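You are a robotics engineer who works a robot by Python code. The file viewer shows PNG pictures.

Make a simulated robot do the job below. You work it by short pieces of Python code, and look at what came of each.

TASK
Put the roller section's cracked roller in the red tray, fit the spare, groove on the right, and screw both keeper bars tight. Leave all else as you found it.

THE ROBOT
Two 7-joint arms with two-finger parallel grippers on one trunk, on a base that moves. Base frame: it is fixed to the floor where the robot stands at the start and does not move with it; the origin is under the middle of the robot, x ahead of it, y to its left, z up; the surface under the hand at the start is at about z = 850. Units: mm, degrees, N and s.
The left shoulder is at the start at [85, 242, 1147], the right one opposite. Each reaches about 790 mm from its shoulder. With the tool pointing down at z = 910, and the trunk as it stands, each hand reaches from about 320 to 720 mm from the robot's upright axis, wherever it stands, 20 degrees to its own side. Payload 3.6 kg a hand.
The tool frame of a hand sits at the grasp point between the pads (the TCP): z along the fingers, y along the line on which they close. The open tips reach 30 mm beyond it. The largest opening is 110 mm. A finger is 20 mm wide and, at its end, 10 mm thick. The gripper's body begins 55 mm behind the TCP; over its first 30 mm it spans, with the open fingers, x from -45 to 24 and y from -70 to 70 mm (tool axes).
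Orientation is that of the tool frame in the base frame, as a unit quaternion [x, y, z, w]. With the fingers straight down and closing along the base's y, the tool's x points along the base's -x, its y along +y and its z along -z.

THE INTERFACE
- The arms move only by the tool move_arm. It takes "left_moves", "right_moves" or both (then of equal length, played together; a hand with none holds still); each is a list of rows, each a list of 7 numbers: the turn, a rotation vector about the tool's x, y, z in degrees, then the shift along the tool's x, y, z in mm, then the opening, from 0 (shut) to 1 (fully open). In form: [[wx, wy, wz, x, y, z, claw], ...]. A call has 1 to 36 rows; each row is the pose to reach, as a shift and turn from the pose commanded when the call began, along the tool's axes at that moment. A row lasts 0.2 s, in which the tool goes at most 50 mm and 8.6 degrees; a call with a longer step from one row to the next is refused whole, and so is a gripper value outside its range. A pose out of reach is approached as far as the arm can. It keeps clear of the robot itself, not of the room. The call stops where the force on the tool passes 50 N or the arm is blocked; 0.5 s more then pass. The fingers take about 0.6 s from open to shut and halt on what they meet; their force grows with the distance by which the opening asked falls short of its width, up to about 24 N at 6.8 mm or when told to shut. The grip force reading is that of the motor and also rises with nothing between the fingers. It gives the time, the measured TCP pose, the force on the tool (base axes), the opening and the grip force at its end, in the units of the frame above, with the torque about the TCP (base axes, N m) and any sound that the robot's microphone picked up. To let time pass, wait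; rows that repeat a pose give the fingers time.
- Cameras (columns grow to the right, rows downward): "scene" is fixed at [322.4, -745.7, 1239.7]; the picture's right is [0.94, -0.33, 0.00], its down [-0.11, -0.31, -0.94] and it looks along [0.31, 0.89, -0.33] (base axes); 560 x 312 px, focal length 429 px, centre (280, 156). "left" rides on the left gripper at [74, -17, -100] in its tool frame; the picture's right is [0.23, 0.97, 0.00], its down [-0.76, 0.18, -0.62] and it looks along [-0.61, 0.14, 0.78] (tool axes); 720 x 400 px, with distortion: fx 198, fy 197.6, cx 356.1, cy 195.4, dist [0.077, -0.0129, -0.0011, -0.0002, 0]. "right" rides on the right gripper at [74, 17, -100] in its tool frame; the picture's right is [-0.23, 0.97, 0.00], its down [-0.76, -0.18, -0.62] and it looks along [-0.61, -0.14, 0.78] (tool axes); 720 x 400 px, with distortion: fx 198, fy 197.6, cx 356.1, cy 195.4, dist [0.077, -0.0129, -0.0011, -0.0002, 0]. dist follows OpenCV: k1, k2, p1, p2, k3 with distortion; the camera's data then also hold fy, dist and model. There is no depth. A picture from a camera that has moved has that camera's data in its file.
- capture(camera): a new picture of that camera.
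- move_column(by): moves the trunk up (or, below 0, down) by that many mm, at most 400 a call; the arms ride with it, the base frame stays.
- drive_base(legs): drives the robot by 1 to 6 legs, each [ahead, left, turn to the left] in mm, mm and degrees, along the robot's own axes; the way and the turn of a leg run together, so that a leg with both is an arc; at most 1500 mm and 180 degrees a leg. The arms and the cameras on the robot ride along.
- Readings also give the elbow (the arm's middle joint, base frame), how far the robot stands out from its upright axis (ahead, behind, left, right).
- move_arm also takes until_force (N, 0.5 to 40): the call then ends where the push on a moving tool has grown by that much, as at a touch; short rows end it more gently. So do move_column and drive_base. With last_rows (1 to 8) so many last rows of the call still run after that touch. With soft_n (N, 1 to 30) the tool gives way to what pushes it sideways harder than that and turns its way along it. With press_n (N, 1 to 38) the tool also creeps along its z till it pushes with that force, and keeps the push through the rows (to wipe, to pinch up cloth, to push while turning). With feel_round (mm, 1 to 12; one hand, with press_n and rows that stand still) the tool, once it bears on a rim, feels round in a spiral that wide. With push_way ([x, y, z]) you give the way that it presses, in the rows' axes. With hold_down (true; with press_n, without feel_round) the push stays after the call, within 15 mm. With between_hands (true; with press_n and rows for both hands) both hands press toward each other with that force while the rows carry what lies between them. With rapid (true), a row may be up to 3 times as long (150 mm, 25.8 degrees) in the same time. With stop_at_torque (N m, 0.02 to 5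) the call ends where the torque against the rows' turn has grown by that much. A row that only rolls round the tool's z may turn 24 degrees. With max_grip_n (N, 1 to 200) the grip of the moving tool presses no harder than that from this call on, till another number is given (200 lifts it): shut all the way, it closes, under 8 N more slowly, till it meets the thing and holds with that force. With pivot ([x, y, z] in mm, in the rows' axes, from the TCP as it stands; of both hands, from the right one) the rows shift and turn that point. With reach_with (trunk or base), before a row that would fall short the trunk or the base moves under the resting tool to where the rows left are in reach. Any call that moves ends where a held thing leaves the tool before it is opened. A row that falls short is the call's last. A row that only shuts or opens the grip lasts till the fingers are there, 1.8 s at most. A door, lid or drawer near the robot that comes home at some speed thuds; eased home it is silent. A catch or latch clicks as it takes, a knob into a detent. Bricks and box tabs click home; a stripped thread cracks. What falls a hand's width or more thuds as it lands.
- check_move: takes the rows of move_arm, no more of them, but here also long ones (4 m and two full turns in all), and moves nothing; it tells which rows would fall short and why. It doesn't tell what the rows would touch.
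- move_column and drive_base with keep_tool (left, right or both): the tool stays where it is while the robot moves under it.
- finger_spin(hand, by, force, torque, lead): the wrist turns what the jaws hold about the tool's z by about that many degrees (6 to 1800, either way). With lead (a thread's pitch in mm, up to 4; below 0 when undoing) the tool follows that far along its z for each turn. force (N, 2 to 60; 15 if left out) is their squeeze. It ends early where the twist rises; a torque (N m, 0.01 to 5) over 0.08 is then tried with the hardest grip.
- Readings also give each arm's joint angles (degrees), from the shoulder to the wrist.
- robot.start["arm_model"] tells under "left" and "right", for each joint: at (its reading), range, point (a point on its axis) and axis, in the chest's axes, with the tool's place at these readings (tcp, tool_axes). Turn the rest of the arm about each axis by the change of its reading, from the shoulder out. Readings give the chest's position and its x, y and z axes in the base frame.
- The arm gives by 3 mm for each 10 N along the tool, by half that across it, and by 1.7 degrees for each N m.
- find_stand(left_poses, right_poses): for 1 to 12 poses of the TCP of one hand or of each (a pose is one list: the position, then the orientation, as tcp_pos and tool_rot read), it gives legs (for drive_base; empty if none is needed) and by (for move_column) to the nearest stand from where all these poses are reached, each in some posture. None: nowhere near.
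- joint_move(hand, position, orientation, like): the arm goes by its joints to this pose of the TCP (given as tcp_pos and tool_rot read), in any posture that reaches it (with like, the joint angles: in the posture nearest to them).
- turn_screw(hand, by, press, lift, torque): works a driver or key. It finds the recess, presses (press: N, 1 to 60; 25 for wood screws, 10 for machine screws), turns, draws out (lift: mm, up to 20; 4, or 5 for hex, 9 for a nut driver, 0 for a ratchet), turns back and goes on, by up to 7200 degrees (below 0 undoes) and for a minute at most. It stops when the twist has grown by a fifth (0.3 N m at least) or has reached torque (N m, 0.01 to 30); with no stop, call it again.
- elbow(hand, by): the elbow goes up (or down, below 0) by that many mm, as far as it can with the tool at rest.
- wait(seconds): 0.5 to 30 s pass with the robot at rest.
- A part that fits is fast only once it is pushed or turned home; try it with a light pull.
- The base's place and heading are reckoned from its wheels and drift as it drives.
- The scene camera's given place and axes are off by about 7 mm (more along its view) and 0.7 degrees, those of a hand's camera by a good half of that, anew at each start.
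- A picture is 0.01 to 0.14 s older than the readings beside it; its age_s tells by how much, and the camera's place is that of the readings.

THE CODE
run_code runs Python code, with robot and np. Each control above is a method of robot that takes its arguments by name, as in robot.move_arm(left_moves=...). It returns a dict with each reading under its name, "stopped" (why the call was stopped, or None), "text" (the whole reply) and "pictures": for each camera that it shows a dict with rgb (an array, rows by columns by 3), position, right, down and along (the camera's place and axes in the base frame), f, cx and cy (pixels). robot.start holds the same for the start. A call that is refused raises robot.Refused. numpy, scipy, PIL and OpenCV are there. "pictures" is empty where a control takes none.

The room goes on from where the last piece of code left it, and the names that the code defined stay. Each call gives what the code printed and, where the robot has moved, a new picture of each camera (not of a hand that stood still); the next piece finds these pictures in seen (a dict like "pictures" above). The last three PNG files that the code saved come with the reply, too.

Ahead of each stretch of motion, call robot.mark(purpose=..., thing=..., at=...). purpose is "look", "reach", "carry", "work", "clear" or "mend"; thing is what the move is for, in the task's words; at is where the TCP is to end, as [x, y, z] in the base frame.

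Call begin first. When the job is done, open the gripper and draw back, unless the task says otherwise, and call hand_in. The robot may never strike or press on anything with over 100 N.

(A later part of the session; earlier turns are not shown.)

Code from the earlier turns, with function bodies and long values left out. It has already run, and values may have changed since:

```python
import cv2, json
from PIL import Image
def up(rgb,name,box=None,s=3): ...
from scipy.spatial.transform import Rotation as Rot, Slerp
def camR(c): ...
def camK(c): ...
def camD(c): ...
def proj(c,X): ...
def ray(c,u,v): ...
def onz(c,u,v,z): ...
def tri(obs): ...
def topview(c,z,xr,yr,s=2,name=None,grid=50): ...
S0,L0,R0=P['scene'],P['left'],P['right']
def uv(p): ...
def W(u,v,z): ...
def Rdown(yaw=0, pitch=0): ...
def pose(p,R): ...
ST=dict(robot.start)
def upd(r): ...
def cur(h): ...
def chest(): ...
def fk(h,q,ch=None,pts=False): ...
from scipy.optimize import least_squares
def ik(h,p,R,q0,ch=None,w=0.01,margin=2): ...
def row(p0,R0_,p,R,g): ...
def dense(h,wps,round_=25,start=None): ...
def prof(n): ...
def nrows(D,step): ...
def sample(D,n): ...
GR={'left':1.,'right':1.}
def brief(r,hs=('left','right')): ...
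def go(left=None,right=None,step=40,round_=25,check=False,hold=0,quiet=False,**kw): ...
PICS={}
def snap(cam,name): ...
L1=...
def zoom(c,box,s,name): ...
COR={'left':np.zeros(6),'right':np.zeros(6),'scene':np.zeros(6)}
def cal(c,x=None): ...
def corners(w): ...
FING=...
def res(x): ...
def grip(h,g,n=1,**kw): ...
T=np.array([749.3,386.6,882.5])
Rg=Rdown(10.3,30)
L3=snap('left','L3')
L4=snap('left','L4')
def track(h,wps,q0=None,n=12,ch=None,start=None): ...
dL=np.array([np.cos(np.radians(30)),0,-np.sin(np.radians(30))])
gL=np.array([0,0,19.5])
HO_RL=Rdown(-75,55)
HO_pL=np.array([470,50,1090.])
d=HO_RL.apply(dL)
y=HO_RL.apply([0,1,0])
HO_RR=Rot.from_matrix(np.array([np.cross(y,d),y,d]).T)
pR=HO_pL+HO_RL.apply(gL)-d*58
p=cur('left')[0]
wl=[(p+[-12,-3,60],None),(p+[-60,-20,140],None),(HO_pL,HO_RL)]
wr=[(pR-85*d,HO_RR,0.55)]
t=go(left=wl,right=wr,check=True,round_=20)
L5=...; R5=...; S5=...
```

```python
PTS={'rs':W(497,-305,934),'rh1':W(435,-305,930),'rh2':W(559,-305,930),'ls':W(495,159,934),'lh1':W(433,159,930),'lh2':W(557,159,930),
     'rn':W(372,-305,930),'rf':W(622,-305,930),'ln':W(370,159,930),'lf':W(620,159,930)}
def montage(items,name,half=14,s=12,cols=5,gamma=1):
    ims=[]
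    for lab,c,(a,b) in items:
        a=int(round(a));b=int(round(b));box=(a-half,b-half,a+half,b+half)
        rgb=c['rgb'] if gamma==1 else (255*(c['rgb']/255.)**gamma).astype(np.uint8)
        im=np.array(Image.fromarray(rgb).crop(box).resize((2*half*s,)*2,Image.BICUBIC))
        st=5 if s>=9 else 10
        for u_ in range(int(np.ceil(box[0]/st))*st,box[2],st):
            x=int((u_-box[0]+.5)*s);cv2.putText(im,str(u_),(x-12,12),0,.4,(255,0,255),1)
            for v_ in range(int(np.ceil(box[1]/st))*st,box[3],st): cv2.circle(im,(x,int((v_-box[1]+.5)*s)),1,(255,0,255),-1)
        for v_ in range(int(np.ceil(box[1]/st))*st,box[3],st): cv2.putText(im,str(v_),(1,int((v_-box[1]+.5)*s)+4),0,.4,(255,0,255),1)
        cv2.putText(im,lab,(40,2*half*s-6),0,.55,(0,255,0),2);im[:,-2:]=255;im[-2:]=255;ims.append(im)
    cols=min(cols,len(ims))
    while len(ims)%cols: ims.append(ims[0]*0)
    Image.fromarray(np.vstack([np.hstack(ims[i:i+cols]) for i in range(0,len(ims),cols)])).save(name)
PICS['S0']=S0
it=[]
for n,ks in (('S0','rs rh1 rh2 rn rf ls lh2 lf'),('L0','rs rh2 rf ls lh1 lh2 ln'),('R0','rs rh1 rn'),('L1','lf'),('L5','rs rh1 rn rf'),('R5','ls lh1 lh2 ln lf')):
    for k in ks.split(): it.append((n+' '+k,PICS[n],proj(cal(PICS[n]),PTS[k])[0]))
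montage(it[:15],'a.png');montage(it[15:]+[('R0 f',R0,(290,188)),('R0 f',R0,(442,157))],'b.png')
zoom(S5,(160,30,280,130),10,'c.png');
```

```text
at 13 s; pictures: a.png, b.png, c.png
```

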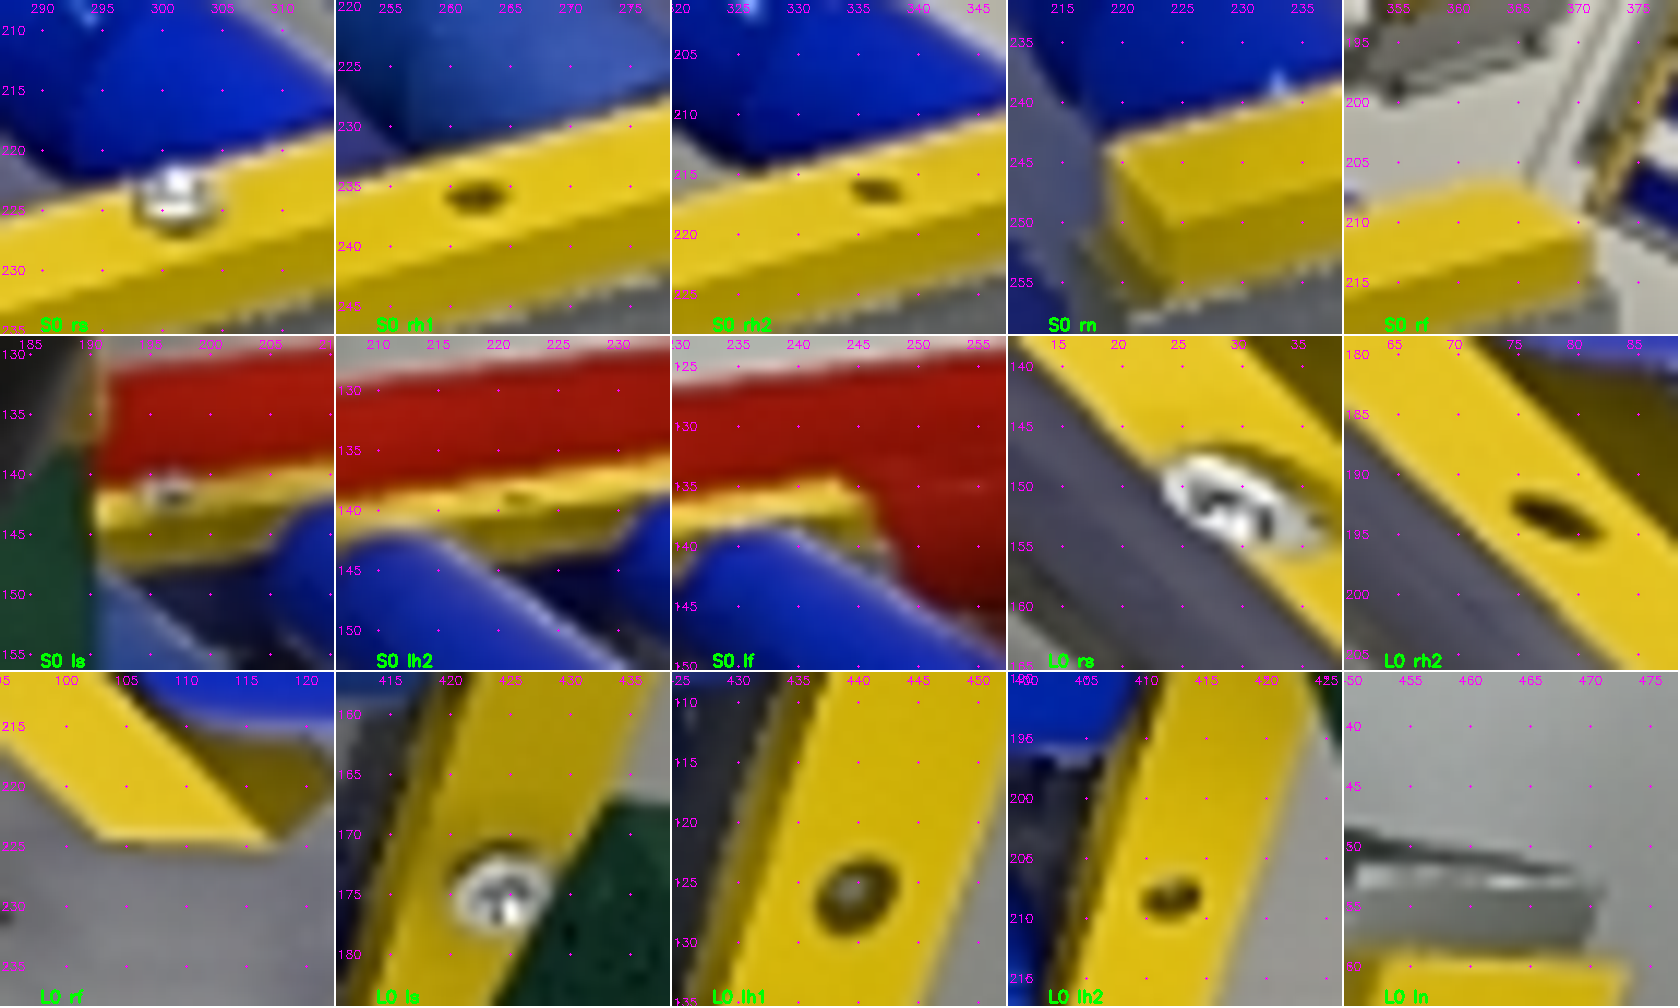

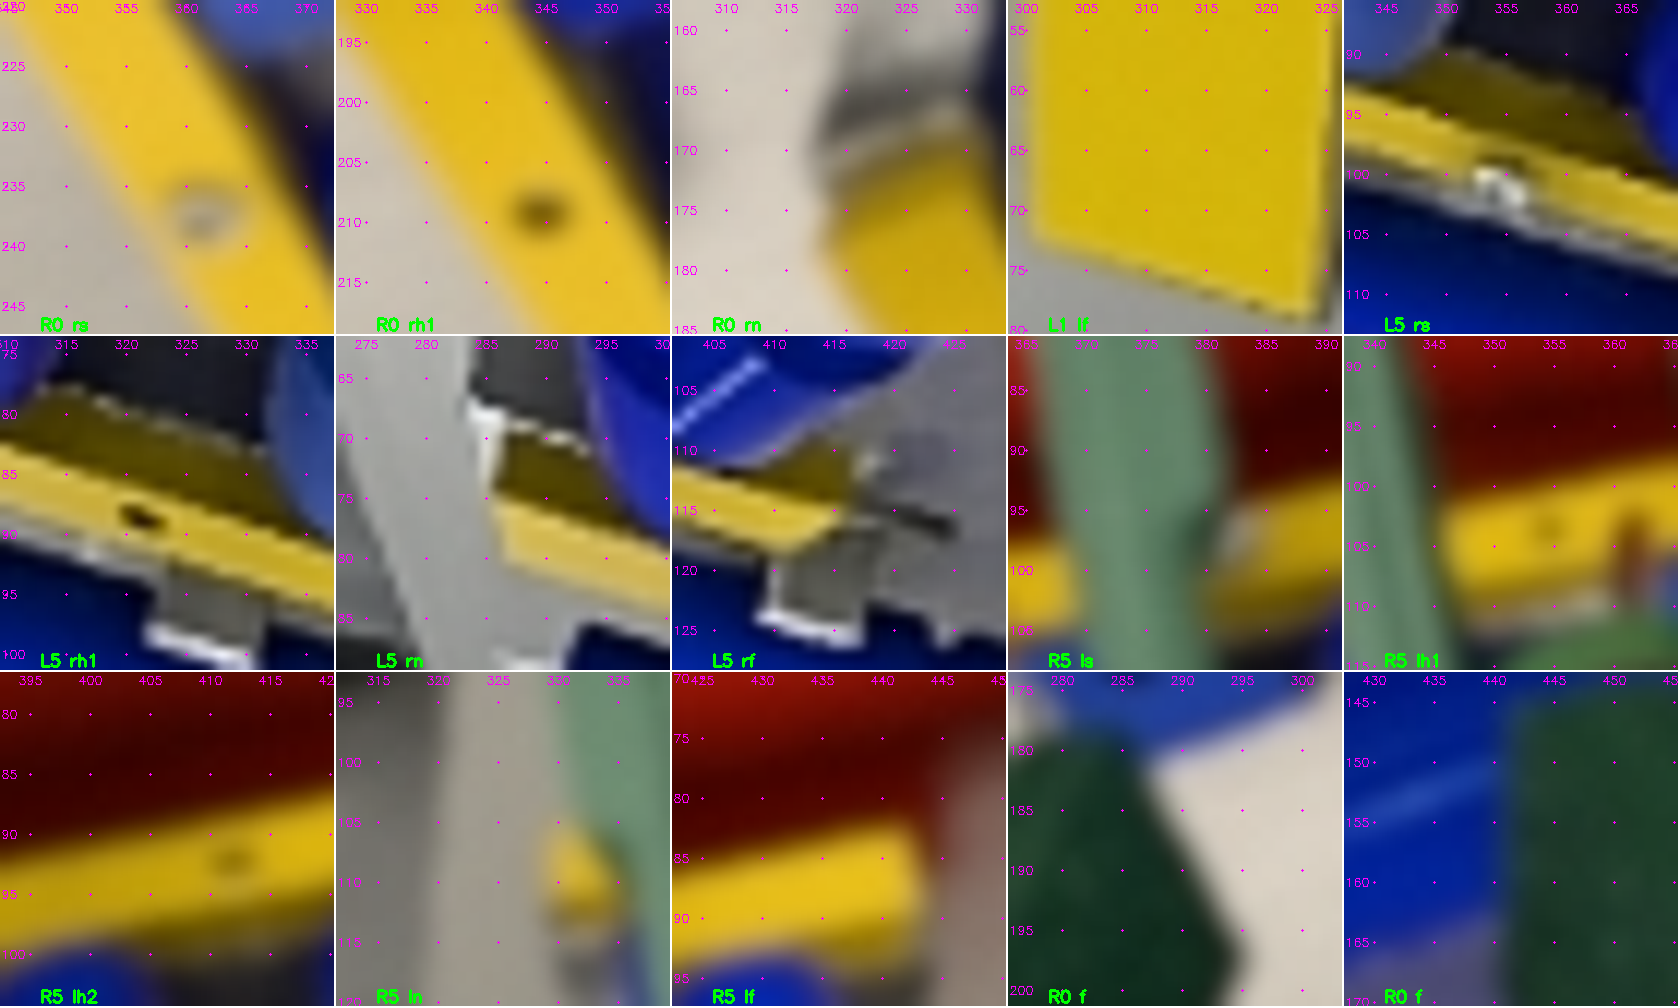

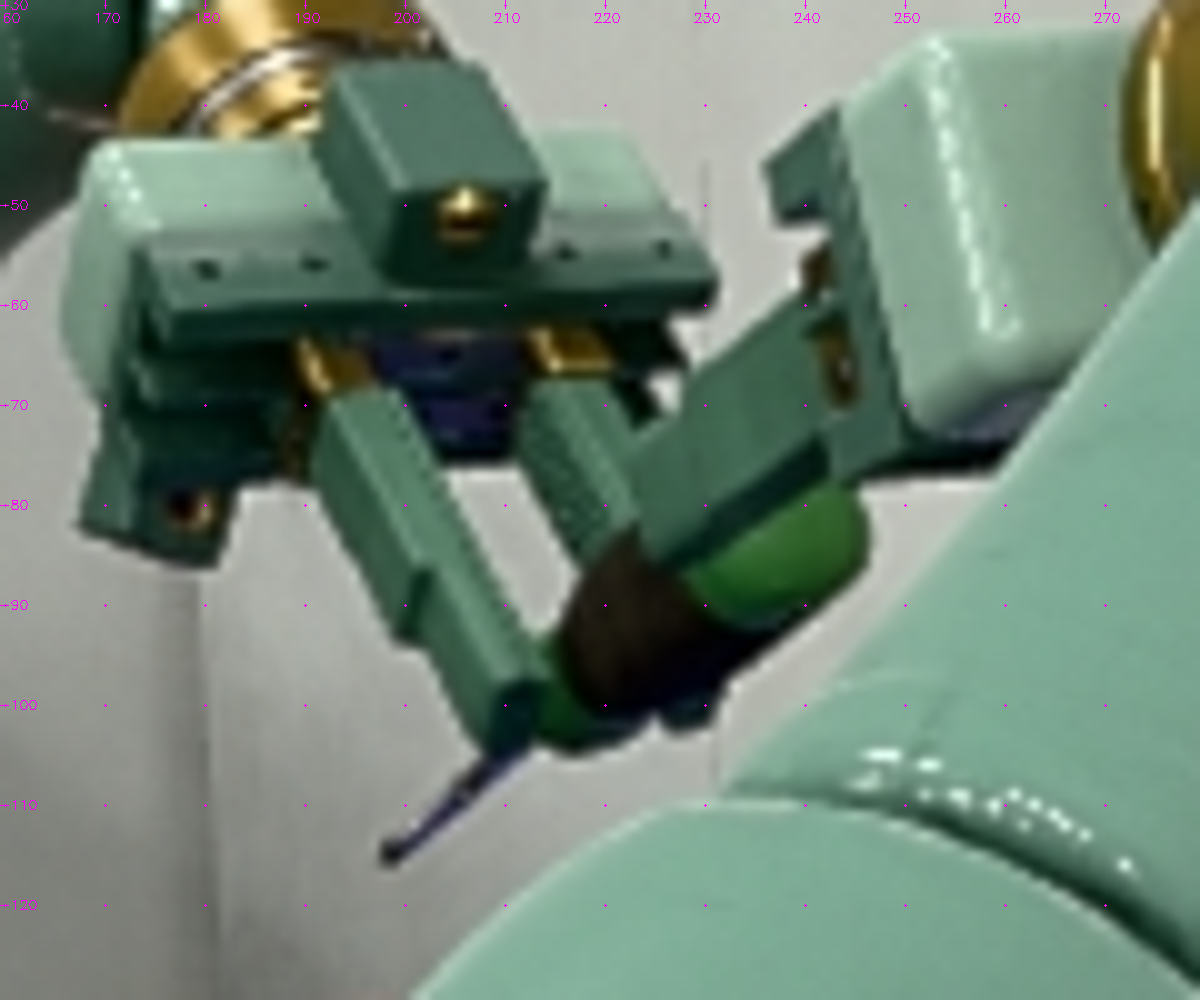

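```python
OBS={'S0':dict(rs=(301.2,223.2),rh1=(262.2,235.8),rh2=(336.5,216.4),rni=(218.7,243.6),rno=(223.8,250.6),rfi=(364.7,206.5),rfo=(371.2,210.9),ls=(196.5,140.9),lh2=(221.7,139),lfo=(243.5,134.2),lfi=(246.2,136.6)),
'L0':dict(rs=(28.9,151.9),rh2=(78.3,193.7),rfo=(102.6,224.3),rfi=(117.2,225.2),ls=(424.4,175.3),lh1=(439.8,126.2),lh2=(412,208.4),lno=(473.2,60.1),lni=(451.7,58.6),dtip=(427.3,232.9)),
'R0':dict(rs=(361.3,238.1),rh1=(344.5,209.3)),
'L1':dict(lfi=(300.5,72.6),lfo=(323.8,79.1),dtip=(379.6,126.4),dh=(349.6,209.8),db=(376.2,137.3),cc=(210.3,157)),
'L2':dict(dh=(341.2,184.8),db=(398.8,12.1),cc=(44.3,73.1)),
'L3':dict(dh=(336.3,217.6)),
'L5':dict(rs=(354.6,101.4),rh1=(321.3,88.7),rni=(285.7,74.6),rno=(286.6,80.1),rfi=(415.7,115.6),rfo=(411,118.8)),
'R5':dict(lh1=(354.4,103.5),lh2=(411.8,92.2),lfo=(441.8,82.2),lfi=(443.3,89.2),tip5=(361.7,102)),
'S5':dict(tip5=(198.3,115.3))}
FING['right']=[(R0,110,[(285.5,178.7),(295.5,197.8),(441.5,145.5),(441,169.5)]),(R5,61.1,[(316.3,171.8),(324.7,192),(402.8,152.8),(404,177)])]
def secpts(m):
    x,y,yaw,z,hw,hp,hl,bw,hs=m;R=Rot.from_euler('z',yaw,degrees=True);o=np.array([x,y,z]);P={}
    for s,k in ((1,'l'),(-1,'r')):
        P[k+'s']=[0,s*hw,hs];P[k+'h1']=[-hp,s*hw,0];P[k+'h2']=[hp,s*hw,0]
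        for a,e in ((-1,'n'),(1,'f')):
            P[k+e+'i']=[a*hl,s*(hw-bw),0];P[k+e+'o']=[a*hl,s*(hw+bw),0]
    return {k:o+R.apply(v) for k,v in P.items()}
M0=np.array([501,19,10.5,930,232,62,125,8,3.])
def BA(off=0.0,show=True):
    free=sorted({k for o in OBS.values() for k in o}-set(secpts(M0)))
    X0=[tri([(cal(PICS[n]),*o[k]) for n,o in OBS.items() if k in o])[0] for k in free]
    def res(x):
        C={'left':x[:6],'right':x[6:12],'scene':x[12:18]};P=secpts(x[18:27]);P.update(zip(free,x[28:].reshape(-1,3)))
        r=[x[:3]/2.5,x[3:6]/.3,x[6:9]/2.5,x[9:12]/.3,x[12:15]/6,x[15:18]/.5,[x[27]/1]]
        for h in FING:
            for c,w,o in FING[h]:
                p,R=c['tcp'];r.append(((proj(cal(c,C[h]),p+R.apply(corners(w)+[0,0,x[27]]))-off-o)/.8).ravel())
        for n,o in OBS.items():
            c=PICS[n];r.append(((proj(cal(c,C[c['cam']]),[P[k] for k in o])-off-np.array(list(o.values())))/.5).ravel())
        return np.concatenate(r)
    s=least_squares(res,np.r_[COR['left'],COR['right'],COR['scene'],M0,0,np.ravel(X0)])
    sd=np.sqrt(np.diag(np.linalg.inv(s.jac.T@s.jac)))
    if show:
        print('off',off,'cost',2*s.cost,len(s.fun));print(s.x[:18].reshape(3,6),s.x[18:28],'sd',sd[:28]);print(dict(zip(free,s.x[28:].reshape(-1,3))))
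    return s
s=BA(0.5);s=BA(0.0);print(s.fun)
```

```text
off 0.5 cost 112.21045669574166 149
[[-2.92  2.66 -0.28  0.    0.28  0.02]
 [-3.84 -5.13  4.35  0.42 -0.15  0.14]
 [-8.14  1.04 21.53  0.17  0.43 -0.54]] [502.16  20.16   9.71 931.3  231.94  63.84 124.76   9.61   3.91  -1.64] sd [0.26 0.46 0.44 0.1  0.06 0.06 0.4  0.63 0.73 0.1  0.11 0.15 1.63 1.53
 1.89 0.1  0.11 0.15 0.28 0.31 0.05 0.59 0.32 0.28 0.2  0.18 0.38 0.65]
{'cc': array([838.64, 128.01, 849.36]), 'db': array([665.67, 372.6 , 855.23]), 'dh': array([837.07, 398.28, 880.65]), 'dtip': array([644.98, 365.24, 860.48]), 'tip5': array([ 451.53,  128.65, 1025.25])}
off 0.0 cost 118.56673673410921 149
[[-2.71  2.91 -0.66 -0.09  0.33  0.05]
 [-3.76 -4.88  4.26  0.33 -0.05  0.17]
 [-8.36  1.12 21.54  0.11  0.5  -0.54]] [502.08  20.14   9.69 931.35 231.98  63.87 124.75   9.61   3.8   -1.82] sd [0.26 0.46 0.44 0.1  0.06 0.06 0.39 0.63 0.73 0.1  0.11 0.15 1.63 1.53
 1.88 0.1  0.11 0.15 0.28 0.31 0.05 0.59 0.32 0.28 0.2  0.18 0.38 0.65]
{'cc': array([839.24, 127.54, 849.  ]), 'db': array([665.69, 372.74, 855.05]), 'dh': array([836.87, 398.01, 880.84]), 'dtip': array([644.99, 365.03, 860.57]), 'tip5': array([ 451.5 ,  128.64, 1025.26])}
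[-1.08  1.17 -0.27 -0.31  1.12  0.16 -1.5  -1.95  1.71  1.11 -0.17  0.57
 -1.39  0.19  3.59  0.21  1.01 -1.08 -1.82  1.36 -0.33  0.95  0.48  0.35
 -1.07 -0.86  0.22  1.44  0.08  1.07  1.21 -0.2  -0.38 -1.12  1.05 -0.41
 -0.06 -0.79  0.18 -1.52 -0.7  -2.74  0.42 -1.71 -1.02  0.26  1.   -0.84
 -1.15 -1.36  1.46  0.55 -0.87  1.42  0.82 -0.02  0.14  1.41  0.47  0.03
  0.64  0.03  0.75  0.1   0.09 -0.16  0.23  0.55 -0.32 -2.34 -1.13  0.46
 -0.56  0.28 -0.16  0.8  -0.37 -0.28  0.91  0.83 -0.02 -0.82 -0.43 -1.17
  0.2   0.44  0.55  0.11 -0.52 -0.07 -0.89 -0.33 -0.55  0.4  -0.86 -0.49
 -0.4   1.36  0.94  0.86 -0.63  0.34 -0.43 -0.25 -1.17 -0.62 -0.22  0.18
  0.69 -0.6   0.25  1.11  0.61  2.03  0.04 -0.1   1.37 -1.4  -0.42 -0.7
 -0.06  0.06 -0.61  0.58  0.03  0.98  0.53  0.89  0.64 -0.28  0.13  0.61
  0.19  1.28 -0.25  1.03 -0.9   0.26  0.26  0.52 -0.1  -0.32  0.83 -0.09
 -0.67  0.07  0.05 -0.09 -0.06]
at 13 s; pictures: none, as the robot has not moved
```

```python
COR['left'],COR['right'],COR['scene']=s.x[:18].reshape(3,6).copy();M0=s.x[18:27].copy();SEC=secpts(M0)
TH=np.radians(M0[2]);U=np.array([np.cos(TH),np.sin(TH),0]);V=np.array([-np.sin(TH),np.cos(TH),0])
pL,RL=cur('left');pR_,RR_=cur('right')
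tip=np.array([451.5,128.64,1025.26]);print('tip in left',RL.inv().apply(tip-pL),'expected',gL+114*dL)
p4,R4=L4['tcp'];print('tip from table',R4.inv().apply(np.array([645,365.1,861])-p4))
butt,e=tri([(cal(R5),359.3,149.5),(cal(S5),237.5,83.5)]);print(butt,e,RL.inv().apply(butt-pL),np.linalg.norm(butt-tip))
hh,e=tri([(cal(R5),352.3,133.3),(cal(L5),337.5,217.6)]);print(hh,e,RL.inv().apply(hh-pL),np.linalg.norm(hh-tip))
def overlay(c,box,s,polys,name=None,gamma=1):
    c2=dict(c)
    if gamma!=1: c2['rgb']=(255*(c['rgb']/255.)**gamma).astype(np.uint8)
    im=zoom(c2,box,s,None)
    for P in polys:
        q=(proj(cal(c),P)-box[:2]+.5)*s
        if np.abs(q).max()>2e4: continue
        if len(q)==1: cv2.drawMarker(im,tuple(int(round(a)) for a in q[0]),(255,0,0),cv2.MARKER_CROSS,14,1)
        else: cv2.polylines(im,[np.round(q).astype(np.int32)],False,(255,60,0),1,cv2.LINE_AA)
    if name: Image.fromarray(im).save(name)
    return im
def circ(c,n,r,N=40):
    n=np.array(n,float);a=np.cross(n,[.3,.5,.8]);a/=np.linalg.norm(a);b=np.cross(n,a);b/=np.linalg.norm(b);t=np.linspace(0,2*np.pi,N)
    return np.array(c)+r*(np.outer(np.cos(t),a)+np.outer(np.sin(t),b))
def seg(a,b,N=20): return np.linspace(a,b,N)
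d=RL.apply(dL);g=pL+RL.apply(gL)
polys=[seg(g-90*d,g+114*d),circ(g+8*d,d,13),circ(g-78*d,d,15),circ(g+50*d,d,3)]
Image.fromarray(np.hstack([overlay(R5,(320,80,400,180),7,polys),overlay(L5,(320,125,400,225),7,polys,gamma=.6),overlay(S5,(180,40,260,140),7,polys)])).save('a.png')
```

```text
tip in left [101.26   2.25 -29.39] expected [ 98.73   0.   -37.5 ]
tip from table [102.91  -1.51 -35.78]
[ 492.25  -35.46 1114.51] [array([1.2, 0.8]), array([-0.6, -0.3])] [-69.09  -0.63  57.39] 191.1977076627021
[ 486.84  -29.44 1128.22] [array([-0.4,  0.1]), array([0.3, 0. ])] [-76.13  -4.36  43.61] 191.93696707689205
at 13 s; pictures: a.png
```

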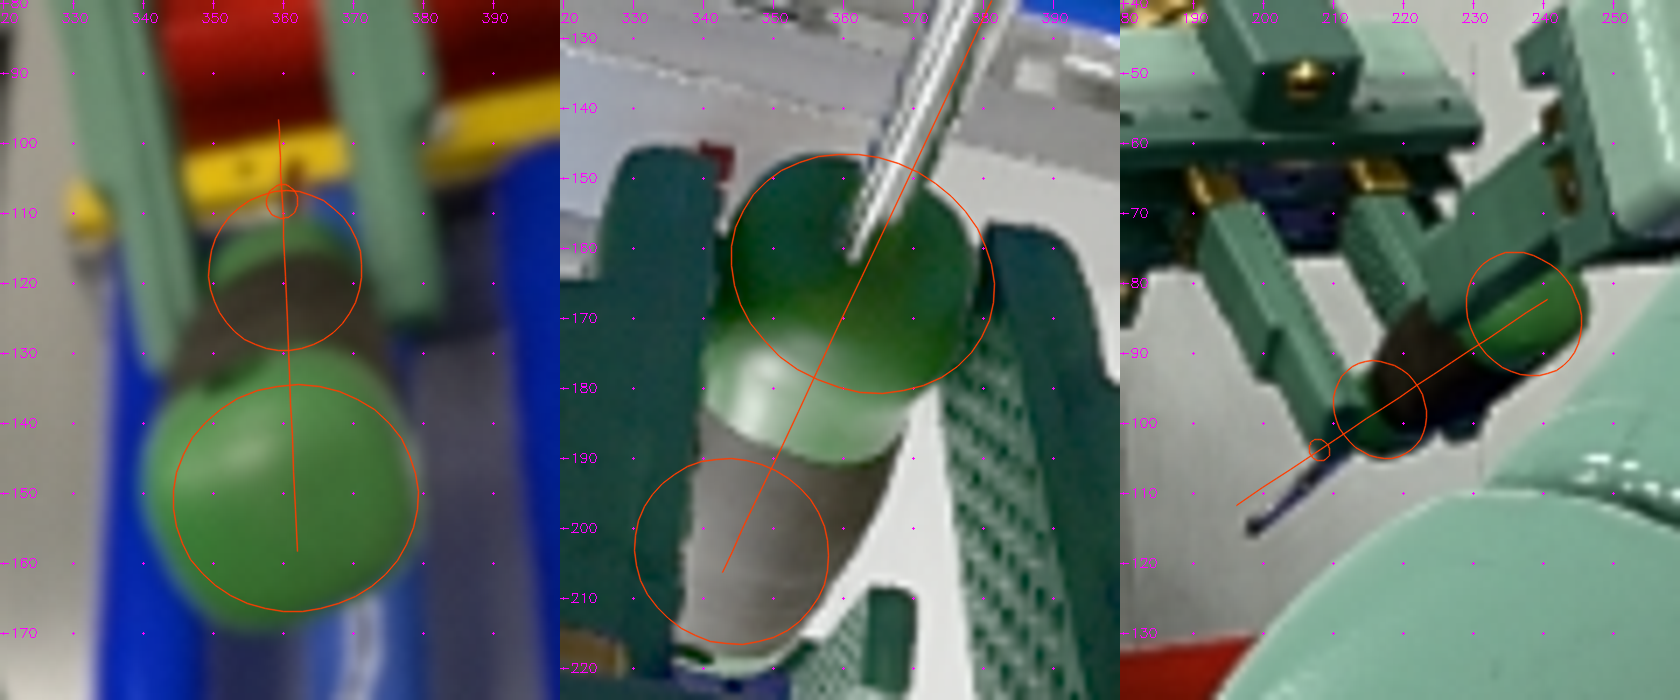

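```python
tipL=np.array([101.3,1.5,-29.6]);buttL=np.array([-69.1,-0.8,57.2]);dL=(tipL-buttL)/np.linalg.norm(tipL-buttL)
d=RL.apply(dL);tipW=pL+RL.apply(tipL)
y=RL.apply([0,1,0]);y=y-d*(y@d);y/=np.linalg.norm(y);RR=Rot.from_matrix(np.array([np.cross(y,d),y,d]).T)
pR=tipW-166*d
wr=[(pR-60*d,RR),(pR,RR)]
if 'every row' in go(right=wr,check=True,step=22,round_=8):
    robot.mark(purpose='reach',thing='screwdriver',at=list(pR))
    r=go(right=wr,step=22,round_=8)
    print(RR.inv().apply(cur('right')[0]-pR),(RR.inv()*cur('right')[1]).as_rotvec(degrees=True),cur('left')[0]-pL)
    L6=snap('left','L6');R6=snap('right','R6');S6=snap('scene','S6')
    p,R=cur('right');z=R.apply([0,0,1]);polys=[seg(p-37*z,p+166*z),circ(p-25*z,z,16),circ(p+62*z,z,13)]
    Image.fromarray(np.hstack([overlay(R6,(320,90,420,250),5,polys),overlay(L6,(310,90,410,250),5,polys,gamma=.6),overlay(S6,(180,0,280,160),5,polys)])).save('a.png')
```

```text
7 rows: every row is in reach
t 14.8 stopped: None
  right p [ 487.3  -14.1 1103.2] uv [ 477.97  -95.94 1103.2 ] F [-0.1, 0.2, -0.1] T [0.03, 0.0, -0.02] w 61.1 gf 0.0 
    q [77.8, 27.6, -48.4, 95.0, -92.2, 89.4, -69.3] el [355.9, -365.1, 1054.8]
  * right joints allow a turn about the tool's z of [240.0, -100.0]
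[ 0.06  0.59 -0.65] [0.14 0.2  0.05] [0.  0.1 0. ]
at 15 s; pictures: scene, right, a.png
```

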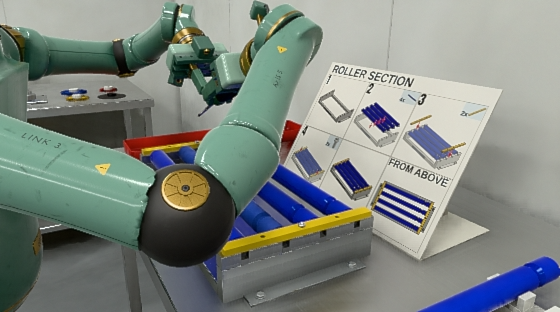

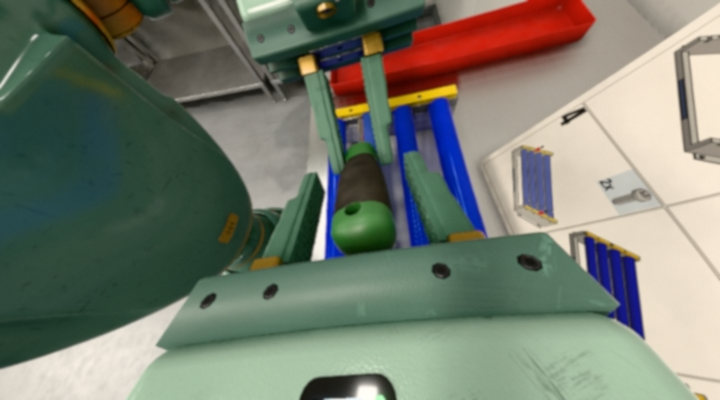

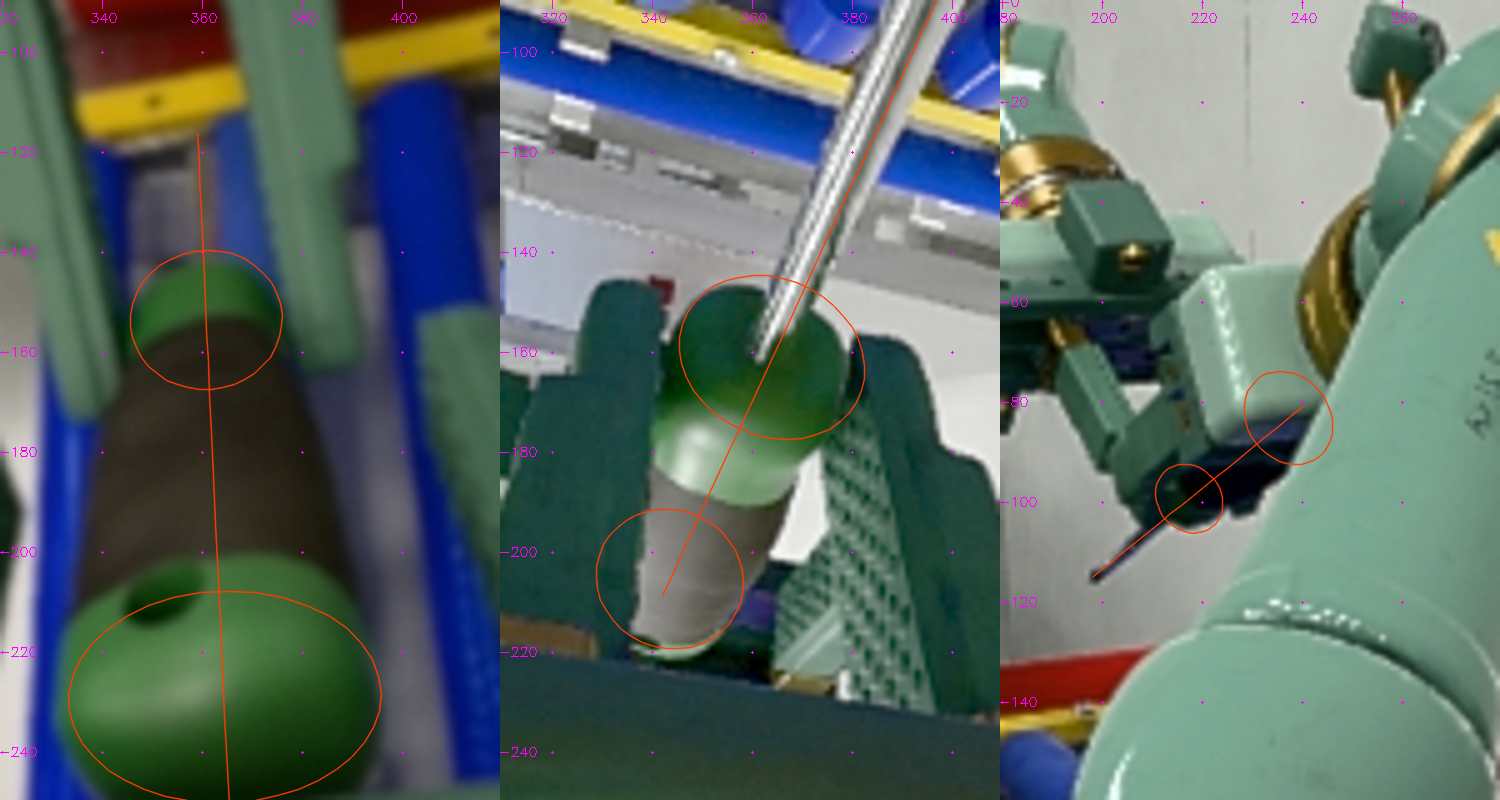

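```python
r=grip('right',0.0,max_grip_n=200);brief(r,('left',))
HO={'left':cur('left'),'right':cur('right')}
if r['right_grip_width']>25:
    robot.mark(purpose='clear',thing='screwdriver',at=list(cur('left')[0]))
    r=grip('left',0.5);brief(r,('right',))
    L7=snap('left','L7');R7=snap('right','R7');S7=snap('scene','S7')
    p,R=cur('right');z=R.apply([0,0,1]);polys=[seg(p-37*z,p+166*z),circ(p-25*z,z,16),circ(p+62*z,z,13)]
    Image.fromarray(np.hstack([overlay(R7,(320,90,420,250),5,polys),overlay(L7,(330,30,430,190),5,polys,gamma=.6),overlay(S7,(180,0,280,160),5,polys)])).save('a.png')
print({k:uv(v) for k,v in SEC.items()})
for yaw in (10,-35,55):
    print(yaw,robot.find_stand(right_poses=[pose(SEC['ls']+[0,0,172],Rdown(yaw)),pose(SEC['rs']+[0,0,172],Rdown(yaw))])['text'])
Y=M0[2]
ps=[pose(SEC['ls']+[0,0,20],Rdown(Y)),pose(SEC['rs']+[0,0,20],Rdown(Y)),pose(W(466,-65,925),Rdown(Y-90)),pose(W(610,355,895),Rdown(Y)),pose(W(565,-485,900),Rdown(Y))]
print(robot.find_stand(left_poses=ps)['text']);print(robot.find_stand(left_poses=ps[:4])['text']);print(robot.find_stand(left_poses=ps[:3]+ps[4:])['text'])
```

```text
t 15.9 stopped: None
  right p [ 487.8  -14.  1102.9] uv [ 478.48  -95.93 1102.9 ] F [1.2, -0.4, -0.5] T [-0.04, -0.06, -0.07] w 33.0 gf 24.0 
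    q [77.9, 27.6, -48.5, 95.0, -92.3, 89.4, -69.2] el [355.9, -365.1, 1054.8]
  * left_mean force [-0.59, 0.16, -0.26]
  * right_mean force [0.43, -0.3, 0.09]
  * right joints allow a turn about the tool's z of [240.0, -100.0]
t 15.9 stopped: None
  left p [ 470.7   48.8 1091.2] uv [ 472.2   -31.14 1091.2 ] F [-2.1, 1.1, 2.0] T [-0.04, -0.02, -0.03] w 26.6 gf 24.4 
    q [87.8, 46.2, -64.1, 119.7, 111.4, -63.2, 13.0] el [317.8, 449.5, 1107.6]
  * left_mean force [-0.59, 0.16, -0.26]
  * right_mean force [0.43, -0.3, 0.09]
  * right joints allow a turn about the tool's z of [240.0, -100.0]
t 16.5 stopped: None
  left p [ 472.1   49.6 1091.4] uv [ 473.71  -30.59 1091.4 ] F [0.5, -0.1, 0.5] T [-0.01, 0.01, 0.01] w 55.5 gf 0.0 
    q [87.7, 46.1, -64.1, 119.5, 111.4, -63.2, 12.8] el [317.8, 449.5, 1107.6]
  * left_mean force [-0.55, 0.3, 0.47]
  * right_mean force [0.34, -0.08, 0.22]
  * left joints allow a turn about the tool's z of [190.0, -220.0]
t 16.5 stopped: None
  right p [ 487.4  -13.9 1103.3] uv [ 478.1   -95.76 1103.3 ] F [0.2, 0.5, -0.9] T [-0.08, -0.03, -0.05] w 33.0 gf 24.2 
    q [77.9, 27.6, -48.5, 95.0, -92.2, 89.5, -69.3] el [355.9, -365.1, 1054.8]
  * left_mean force [-0.55, 0.3, 0.47]
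  * right_mean force [0.34, -0.08, 0.22]
  * left joints allow a turn about the tool's z of [190.0, -220.0]
{'ls': array([498.31, 167.31, 935.15]), 'lh1': array([434.44, 167.31, 931.35]), 'lh2': array([562.17, 167.31, 931.35]), 'lni': array([373.56, 157.7 , 931.35]), 'lno': array([373.56, 176.92, 931.35]), 'lfi': array([623.06, 157.7 , 931.35]), 'lfo': array([623.06, 176.92, 931.35]), 'rs': array([ 498.31, -296.66,  935.15]), 'rh1': array([ 434.44, -296.66,  931.35]), 'rh2': array([ 562.17, -296.66,  931.35]), 'rni': array([ 373.56, -287.05,  931.35]), 'rno': array([ 373.56, -306.27,  931.35]), 'rfi': array([ 623.06, -287.05,  931.35]), 'rfo': array([ 623.06, -306.27,  931.35])}
10 legs: [[0.0, 150.0, 0.0], [0.0, 0.0, 15.0]]
by: 0.0
-35 legs: [[0.0, 150.0, 0.0], [0.0, 0.0, 15.0]]
by: 0.0
55 legs: [[0.0, 150.0, 0.0], [0.0, 0.0, 15.0]]
by: 0.0
legs: [[0.0, 0.0, -60.0]]
by: -200.0
legs: [[75.0, -75.0, 0.0], [0.0, 0.0, -15.0]]
by: -100.0
legs: [[75.0, -300.0, 0.0], [0.0, 0.0, -15.0]]
by: -100.0
at 17 s; pictures: scene, right, left, a.png
```

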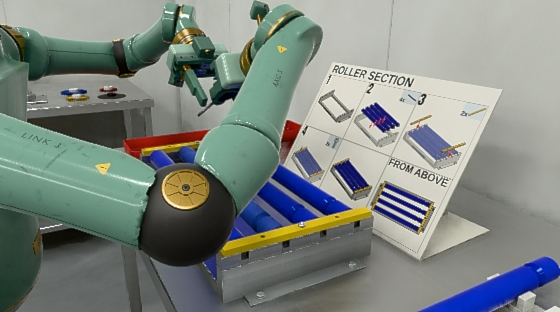

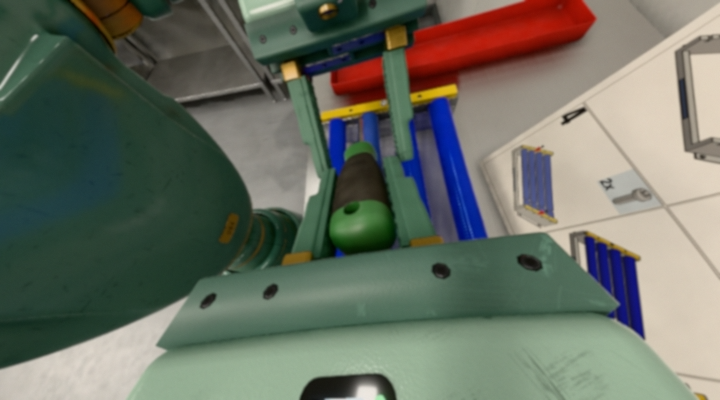

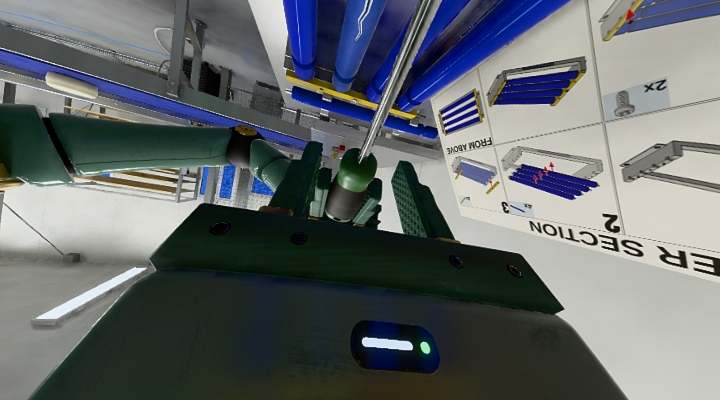

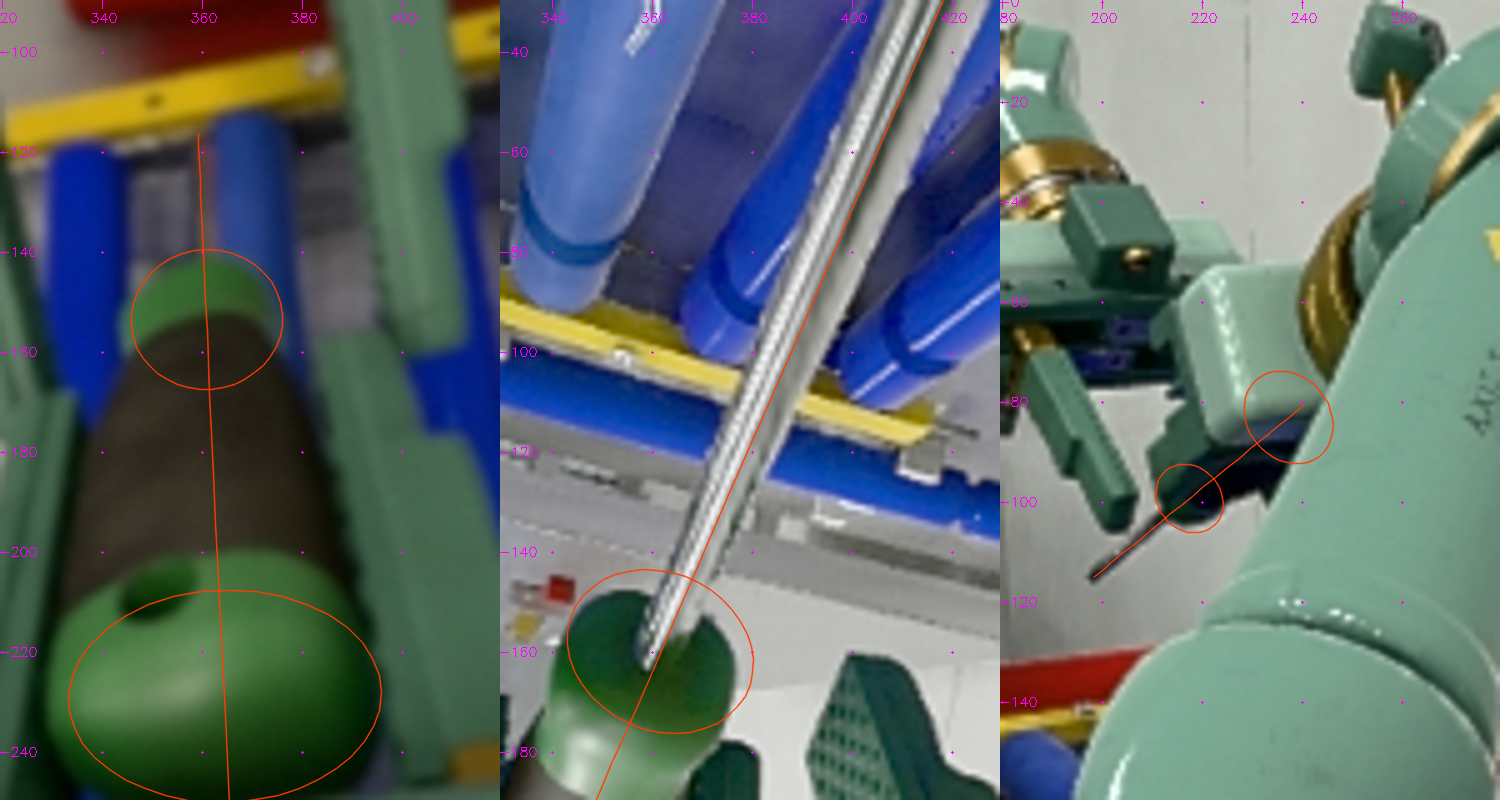

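```python
TIP=np.array([0,0,166.])
for yaw in (10,-35,-75,-100):
    q,e=track('right',[(SEC['rs']+[0,0,166+25],Rdown(yaw))]);print(yaw,q.round(0),round(e,1),fk('right',q,pts=True)[2][3])
    go(right=[(SEC['rs']+[0,0,166+25],Rdown(yaw))],check=True)
```

```text
10 [ 142.   33. -121.   90.  -90.   99. -170.] 20.6 [ 301.26 -393.6  1317.74]
17 rows: right hand would fall short: row 14, 15, 16, 17 (row 14: joint 7 at its end (1 is at the shoulder); short by 5.0 mm and 3.0 degrees; another posture of the arm reaches the last pose; with reach_with the robot looks for a place from which the rows are in reach)
-35 [ 122.   36.  -93.   84. -119.  128. -142.] 0.0 [ 336.49 -401.5  1247.61]
13 rows: every row is in reach
-75 [ 121.   36.  -91.   84. -121.  130. -102.] 0.0 [ 338.17 -401.62 1243.08]
12 rows: every row is in reach
-100 [ 120.   36.  -89.   84. -123.  131.  -78.] 0.0 [ 339.39 -401.6  1239.82]
12 rows: every row is in reach
at 17 s; pictures: scene
```

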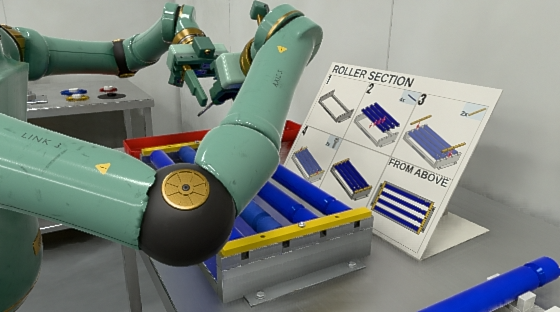

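```python
pL,RL=cur('left');pR,RR=cur('right')
RS=Rdown(-80.3)
tgt=SEC['rs']+[0,0,166+18]
wl=[(pL-RL.apply([0,0,90]),None)]
wr=[(pR-RR.apply([10,0,25]),None),(tgt+[0,0,25],RS),(tgt,RS)]
if 'every row' in go(left=wl,right=wr,check=True,round_=15):
    robot.mark(purpose='reach',thing='right keeper bar screw',at=list(tgt))
    r=go(left=wl,right=wr,round_=15)
    L8=snap('left','L8');R8=snap('right','R8');S8=snap('scene','S8')
    p,R=cur('right');print(p-tgt,(R*RS.inv()).as_rotvec(degrees=True))
    def look(pics,pt,polys,name='a.png',half=20,s=14,gamma=1):
        ims=[]
        for c in pics:
            a,b=np.round(proj(cal(c),pt)[0]).astype(int)
            ims.append(overlay(c,(a-half,b-half,a+half,b+half),s,polys,gamma=gamma))
        im=np.hstack(ims)
        if name: Image.fromarray(im).save(name)
        return im
    look([R8,S8,L8],SEC['rs']+[0,0,8],[[p+R.apply(TIP)],[SEC['rs']]])
```

```text
13 rows: every row is in reach
t 19.6 stopped: None
  left p [ 452.3  121.9 1142.2] uv [ 466.37   44.01 1142.2 ] F [-0.3, -0.3, -0.4] T [0.02, -0.01, 0.03] w 55.5 gf 0.1 
    q [91.1, 58.2, -57.4, 121.5, 129.3, -70.0, 7.2] el [271.8, 494.5, 1135.8]
  right p [ 538.8 -208.9 1118.1] uv [ 495.94 -296.63 1118.1 ] F [-0.4, 0.2, -0.4] T [0.01, 0.04, -0.01] w 33.0 gf 23.8 
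    q [120.0, 36.8, -90.0, 85.1, -121.3, 128.8, -95.5] el [337.4, -401.2, 1238.0]
  * left joints allow a turn about the tool's z of [230.0, -210.0]
  * right joints allow a turn about the tool's z of [290.0, -80.0]
[-2.34 -0.37 -1.05] [ 0.25 -0.06 -0.37]
at 20 s; pictures: scene, right, left, a.png
```

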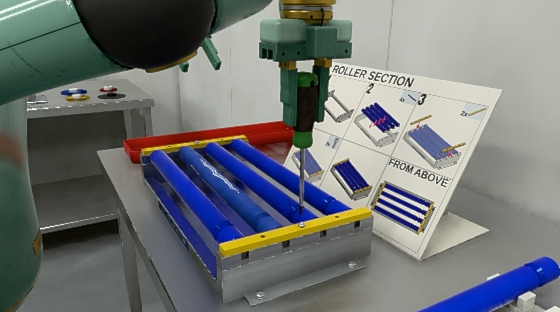

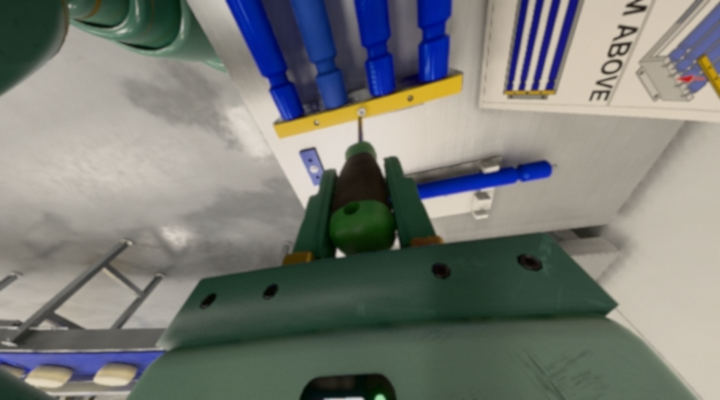

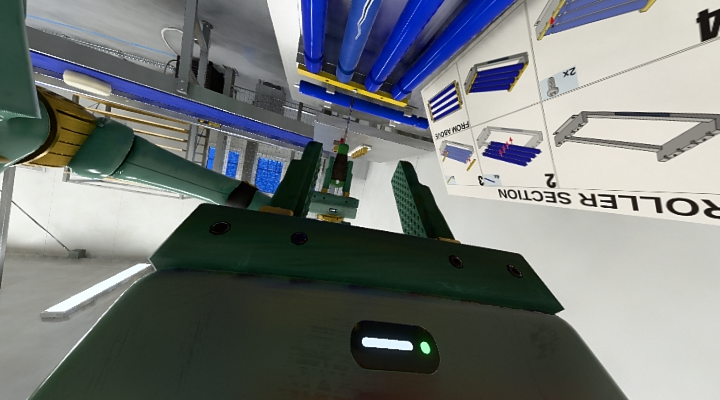

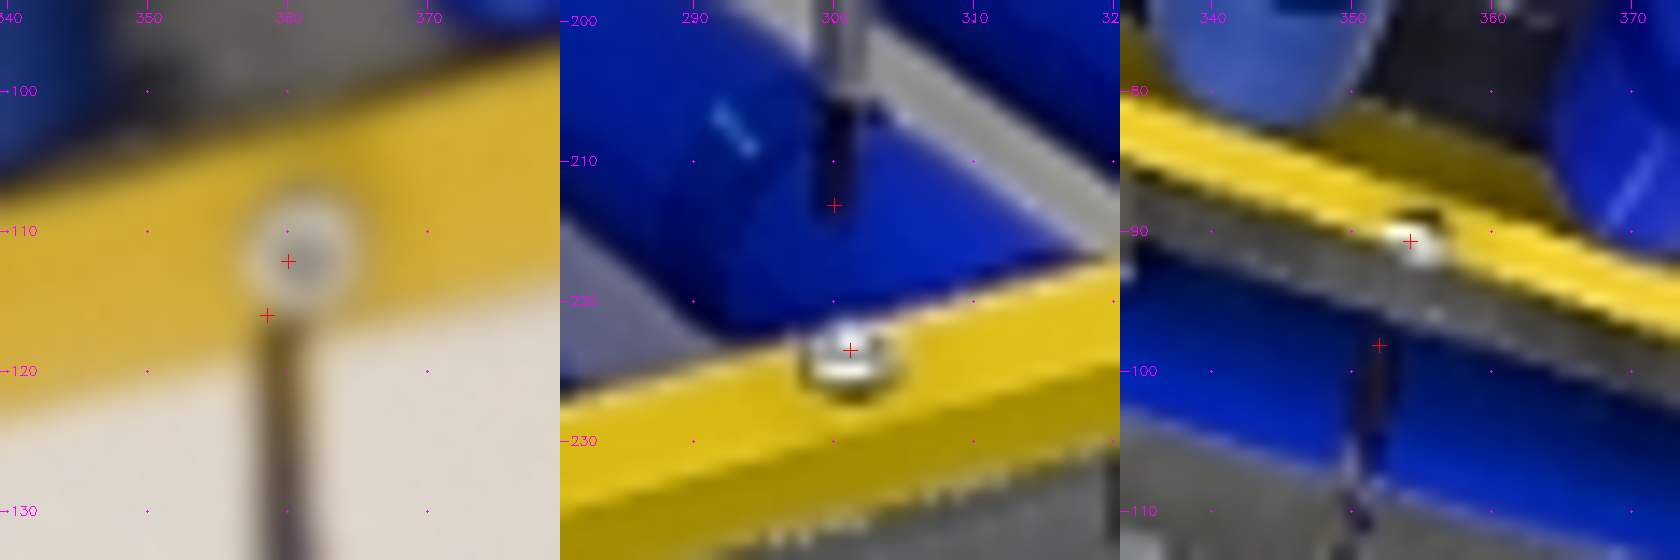

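```python
TIP=np.array([0,0.5,168.5])
def nudge(h,dp,dR=None,n=2,g=None,quiet=False,**kw):
    p,R=cur(h);rv=np.zeros(3) if dR is None else R.inv().apply(dR);t=R.inv().apply(dp);g=GR[h] if g is None else g
    rows=[[*map(float,rv*k/n),*map(float,t*k/n),g] for k in range(1,n+1)]
    r=upd(robot.move_arm(**{h+'_moves':rows},**kw));GR[h]=g
    if not quiet: brief(r,(h,))
    return r
robot.mark(purpose='work',thing='right keeper bar screw',at=list(SEC['rs']+[0,0,170]))
r=nudge('right',W(2.2,0,-8.5))
RSCREW0=cur('right')
S9=snap('scene','S9');R9=snap('right','R9');p,R=cur('right')
a=look([R9,S9],SEC['rs']+[0,0,8],[[p+R.apply(TIP)],[SEC['rs']]],None)
r=upd(robot.turn_screw(hand='right',by=-2880,press=10,lift=4));print(r['text'])
S10=snap('scene','S10');R10=snap('right','R10');p,R=cur('right')
b=look([R10,S10],SEC['rs']+[0,0,8],[[p+R.apply(TIP)],[SEC['rs']]],None)
Image.fromarray(np.vstack([a,b])).save('a.png')
zoom(R8,(280,130,580,240),6,'b.png');
```

```text
t 20.2 stopped: None
  right p [ 540.  -210.  1110.2] uv [ 496.94 -297.92 1110.2 ] F [0.1, -0.5, -0.4] T [0.02, 0.01, -0.02] w 33.0 gf 24.1 
    q [119.0, 36.9, -89.8, 85.4, -121.5, 127.8, -94.9] el [336.5, -405.6, 1231.5]
  * right joints allow a turn about the tool's z of [290.0, -80.0]
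time: 85.8
left_tcp_pos: [452.2, 121.8, 1142.4]
left_tool_rot: [0.541, 0.704, -0.283, 0.364]
left_wrist_force: [-0.6, -0.5, 0.7]
left_torque: [0.0, -0.04, 0.05]
left_grip_width: 55.5
left_grasp_force: 0.1
left_joint angles: [90.9, 58.1, -57.0, 121.5, 129.3, -70.3, 7.4]
left_elbow: [275.9, 493.0, 1133.1]
right_tcp_pos: [541.4, -210.2, 1107.1]
right_tool_rot: [0.397, 0.918, 0.001, -0.001]
right_wrist_force: [-0.1, -0.4, -1.2]
right_torque: [0.0, 0.03, -0.02]
right_grip_width: 33.0
right_grasp_force: 24.6
right_joint angles: [130.8, 35.4, -108.7, 85.3, -102.1, 112.1, -123.6]
right_elbow: [324.1, -403.0, 1274.9]
trunk travel left (down, up): [-264.0, 499.0]
robot x, y, heading: [1.4, -0.5, 0.2]
stands out: [599.0, 271.0, 568.0, 475.0]
chest position: [66.5, -0.6, 1151.1]
chest axes: [[0.9832, 0.0, -0.1824], [0.0, 1.0, 0.0], [0.1824, 0.0, 0.9832]]
turned: -1048.0
at 86 s; pictures: scene, right, a.png, b.png
```

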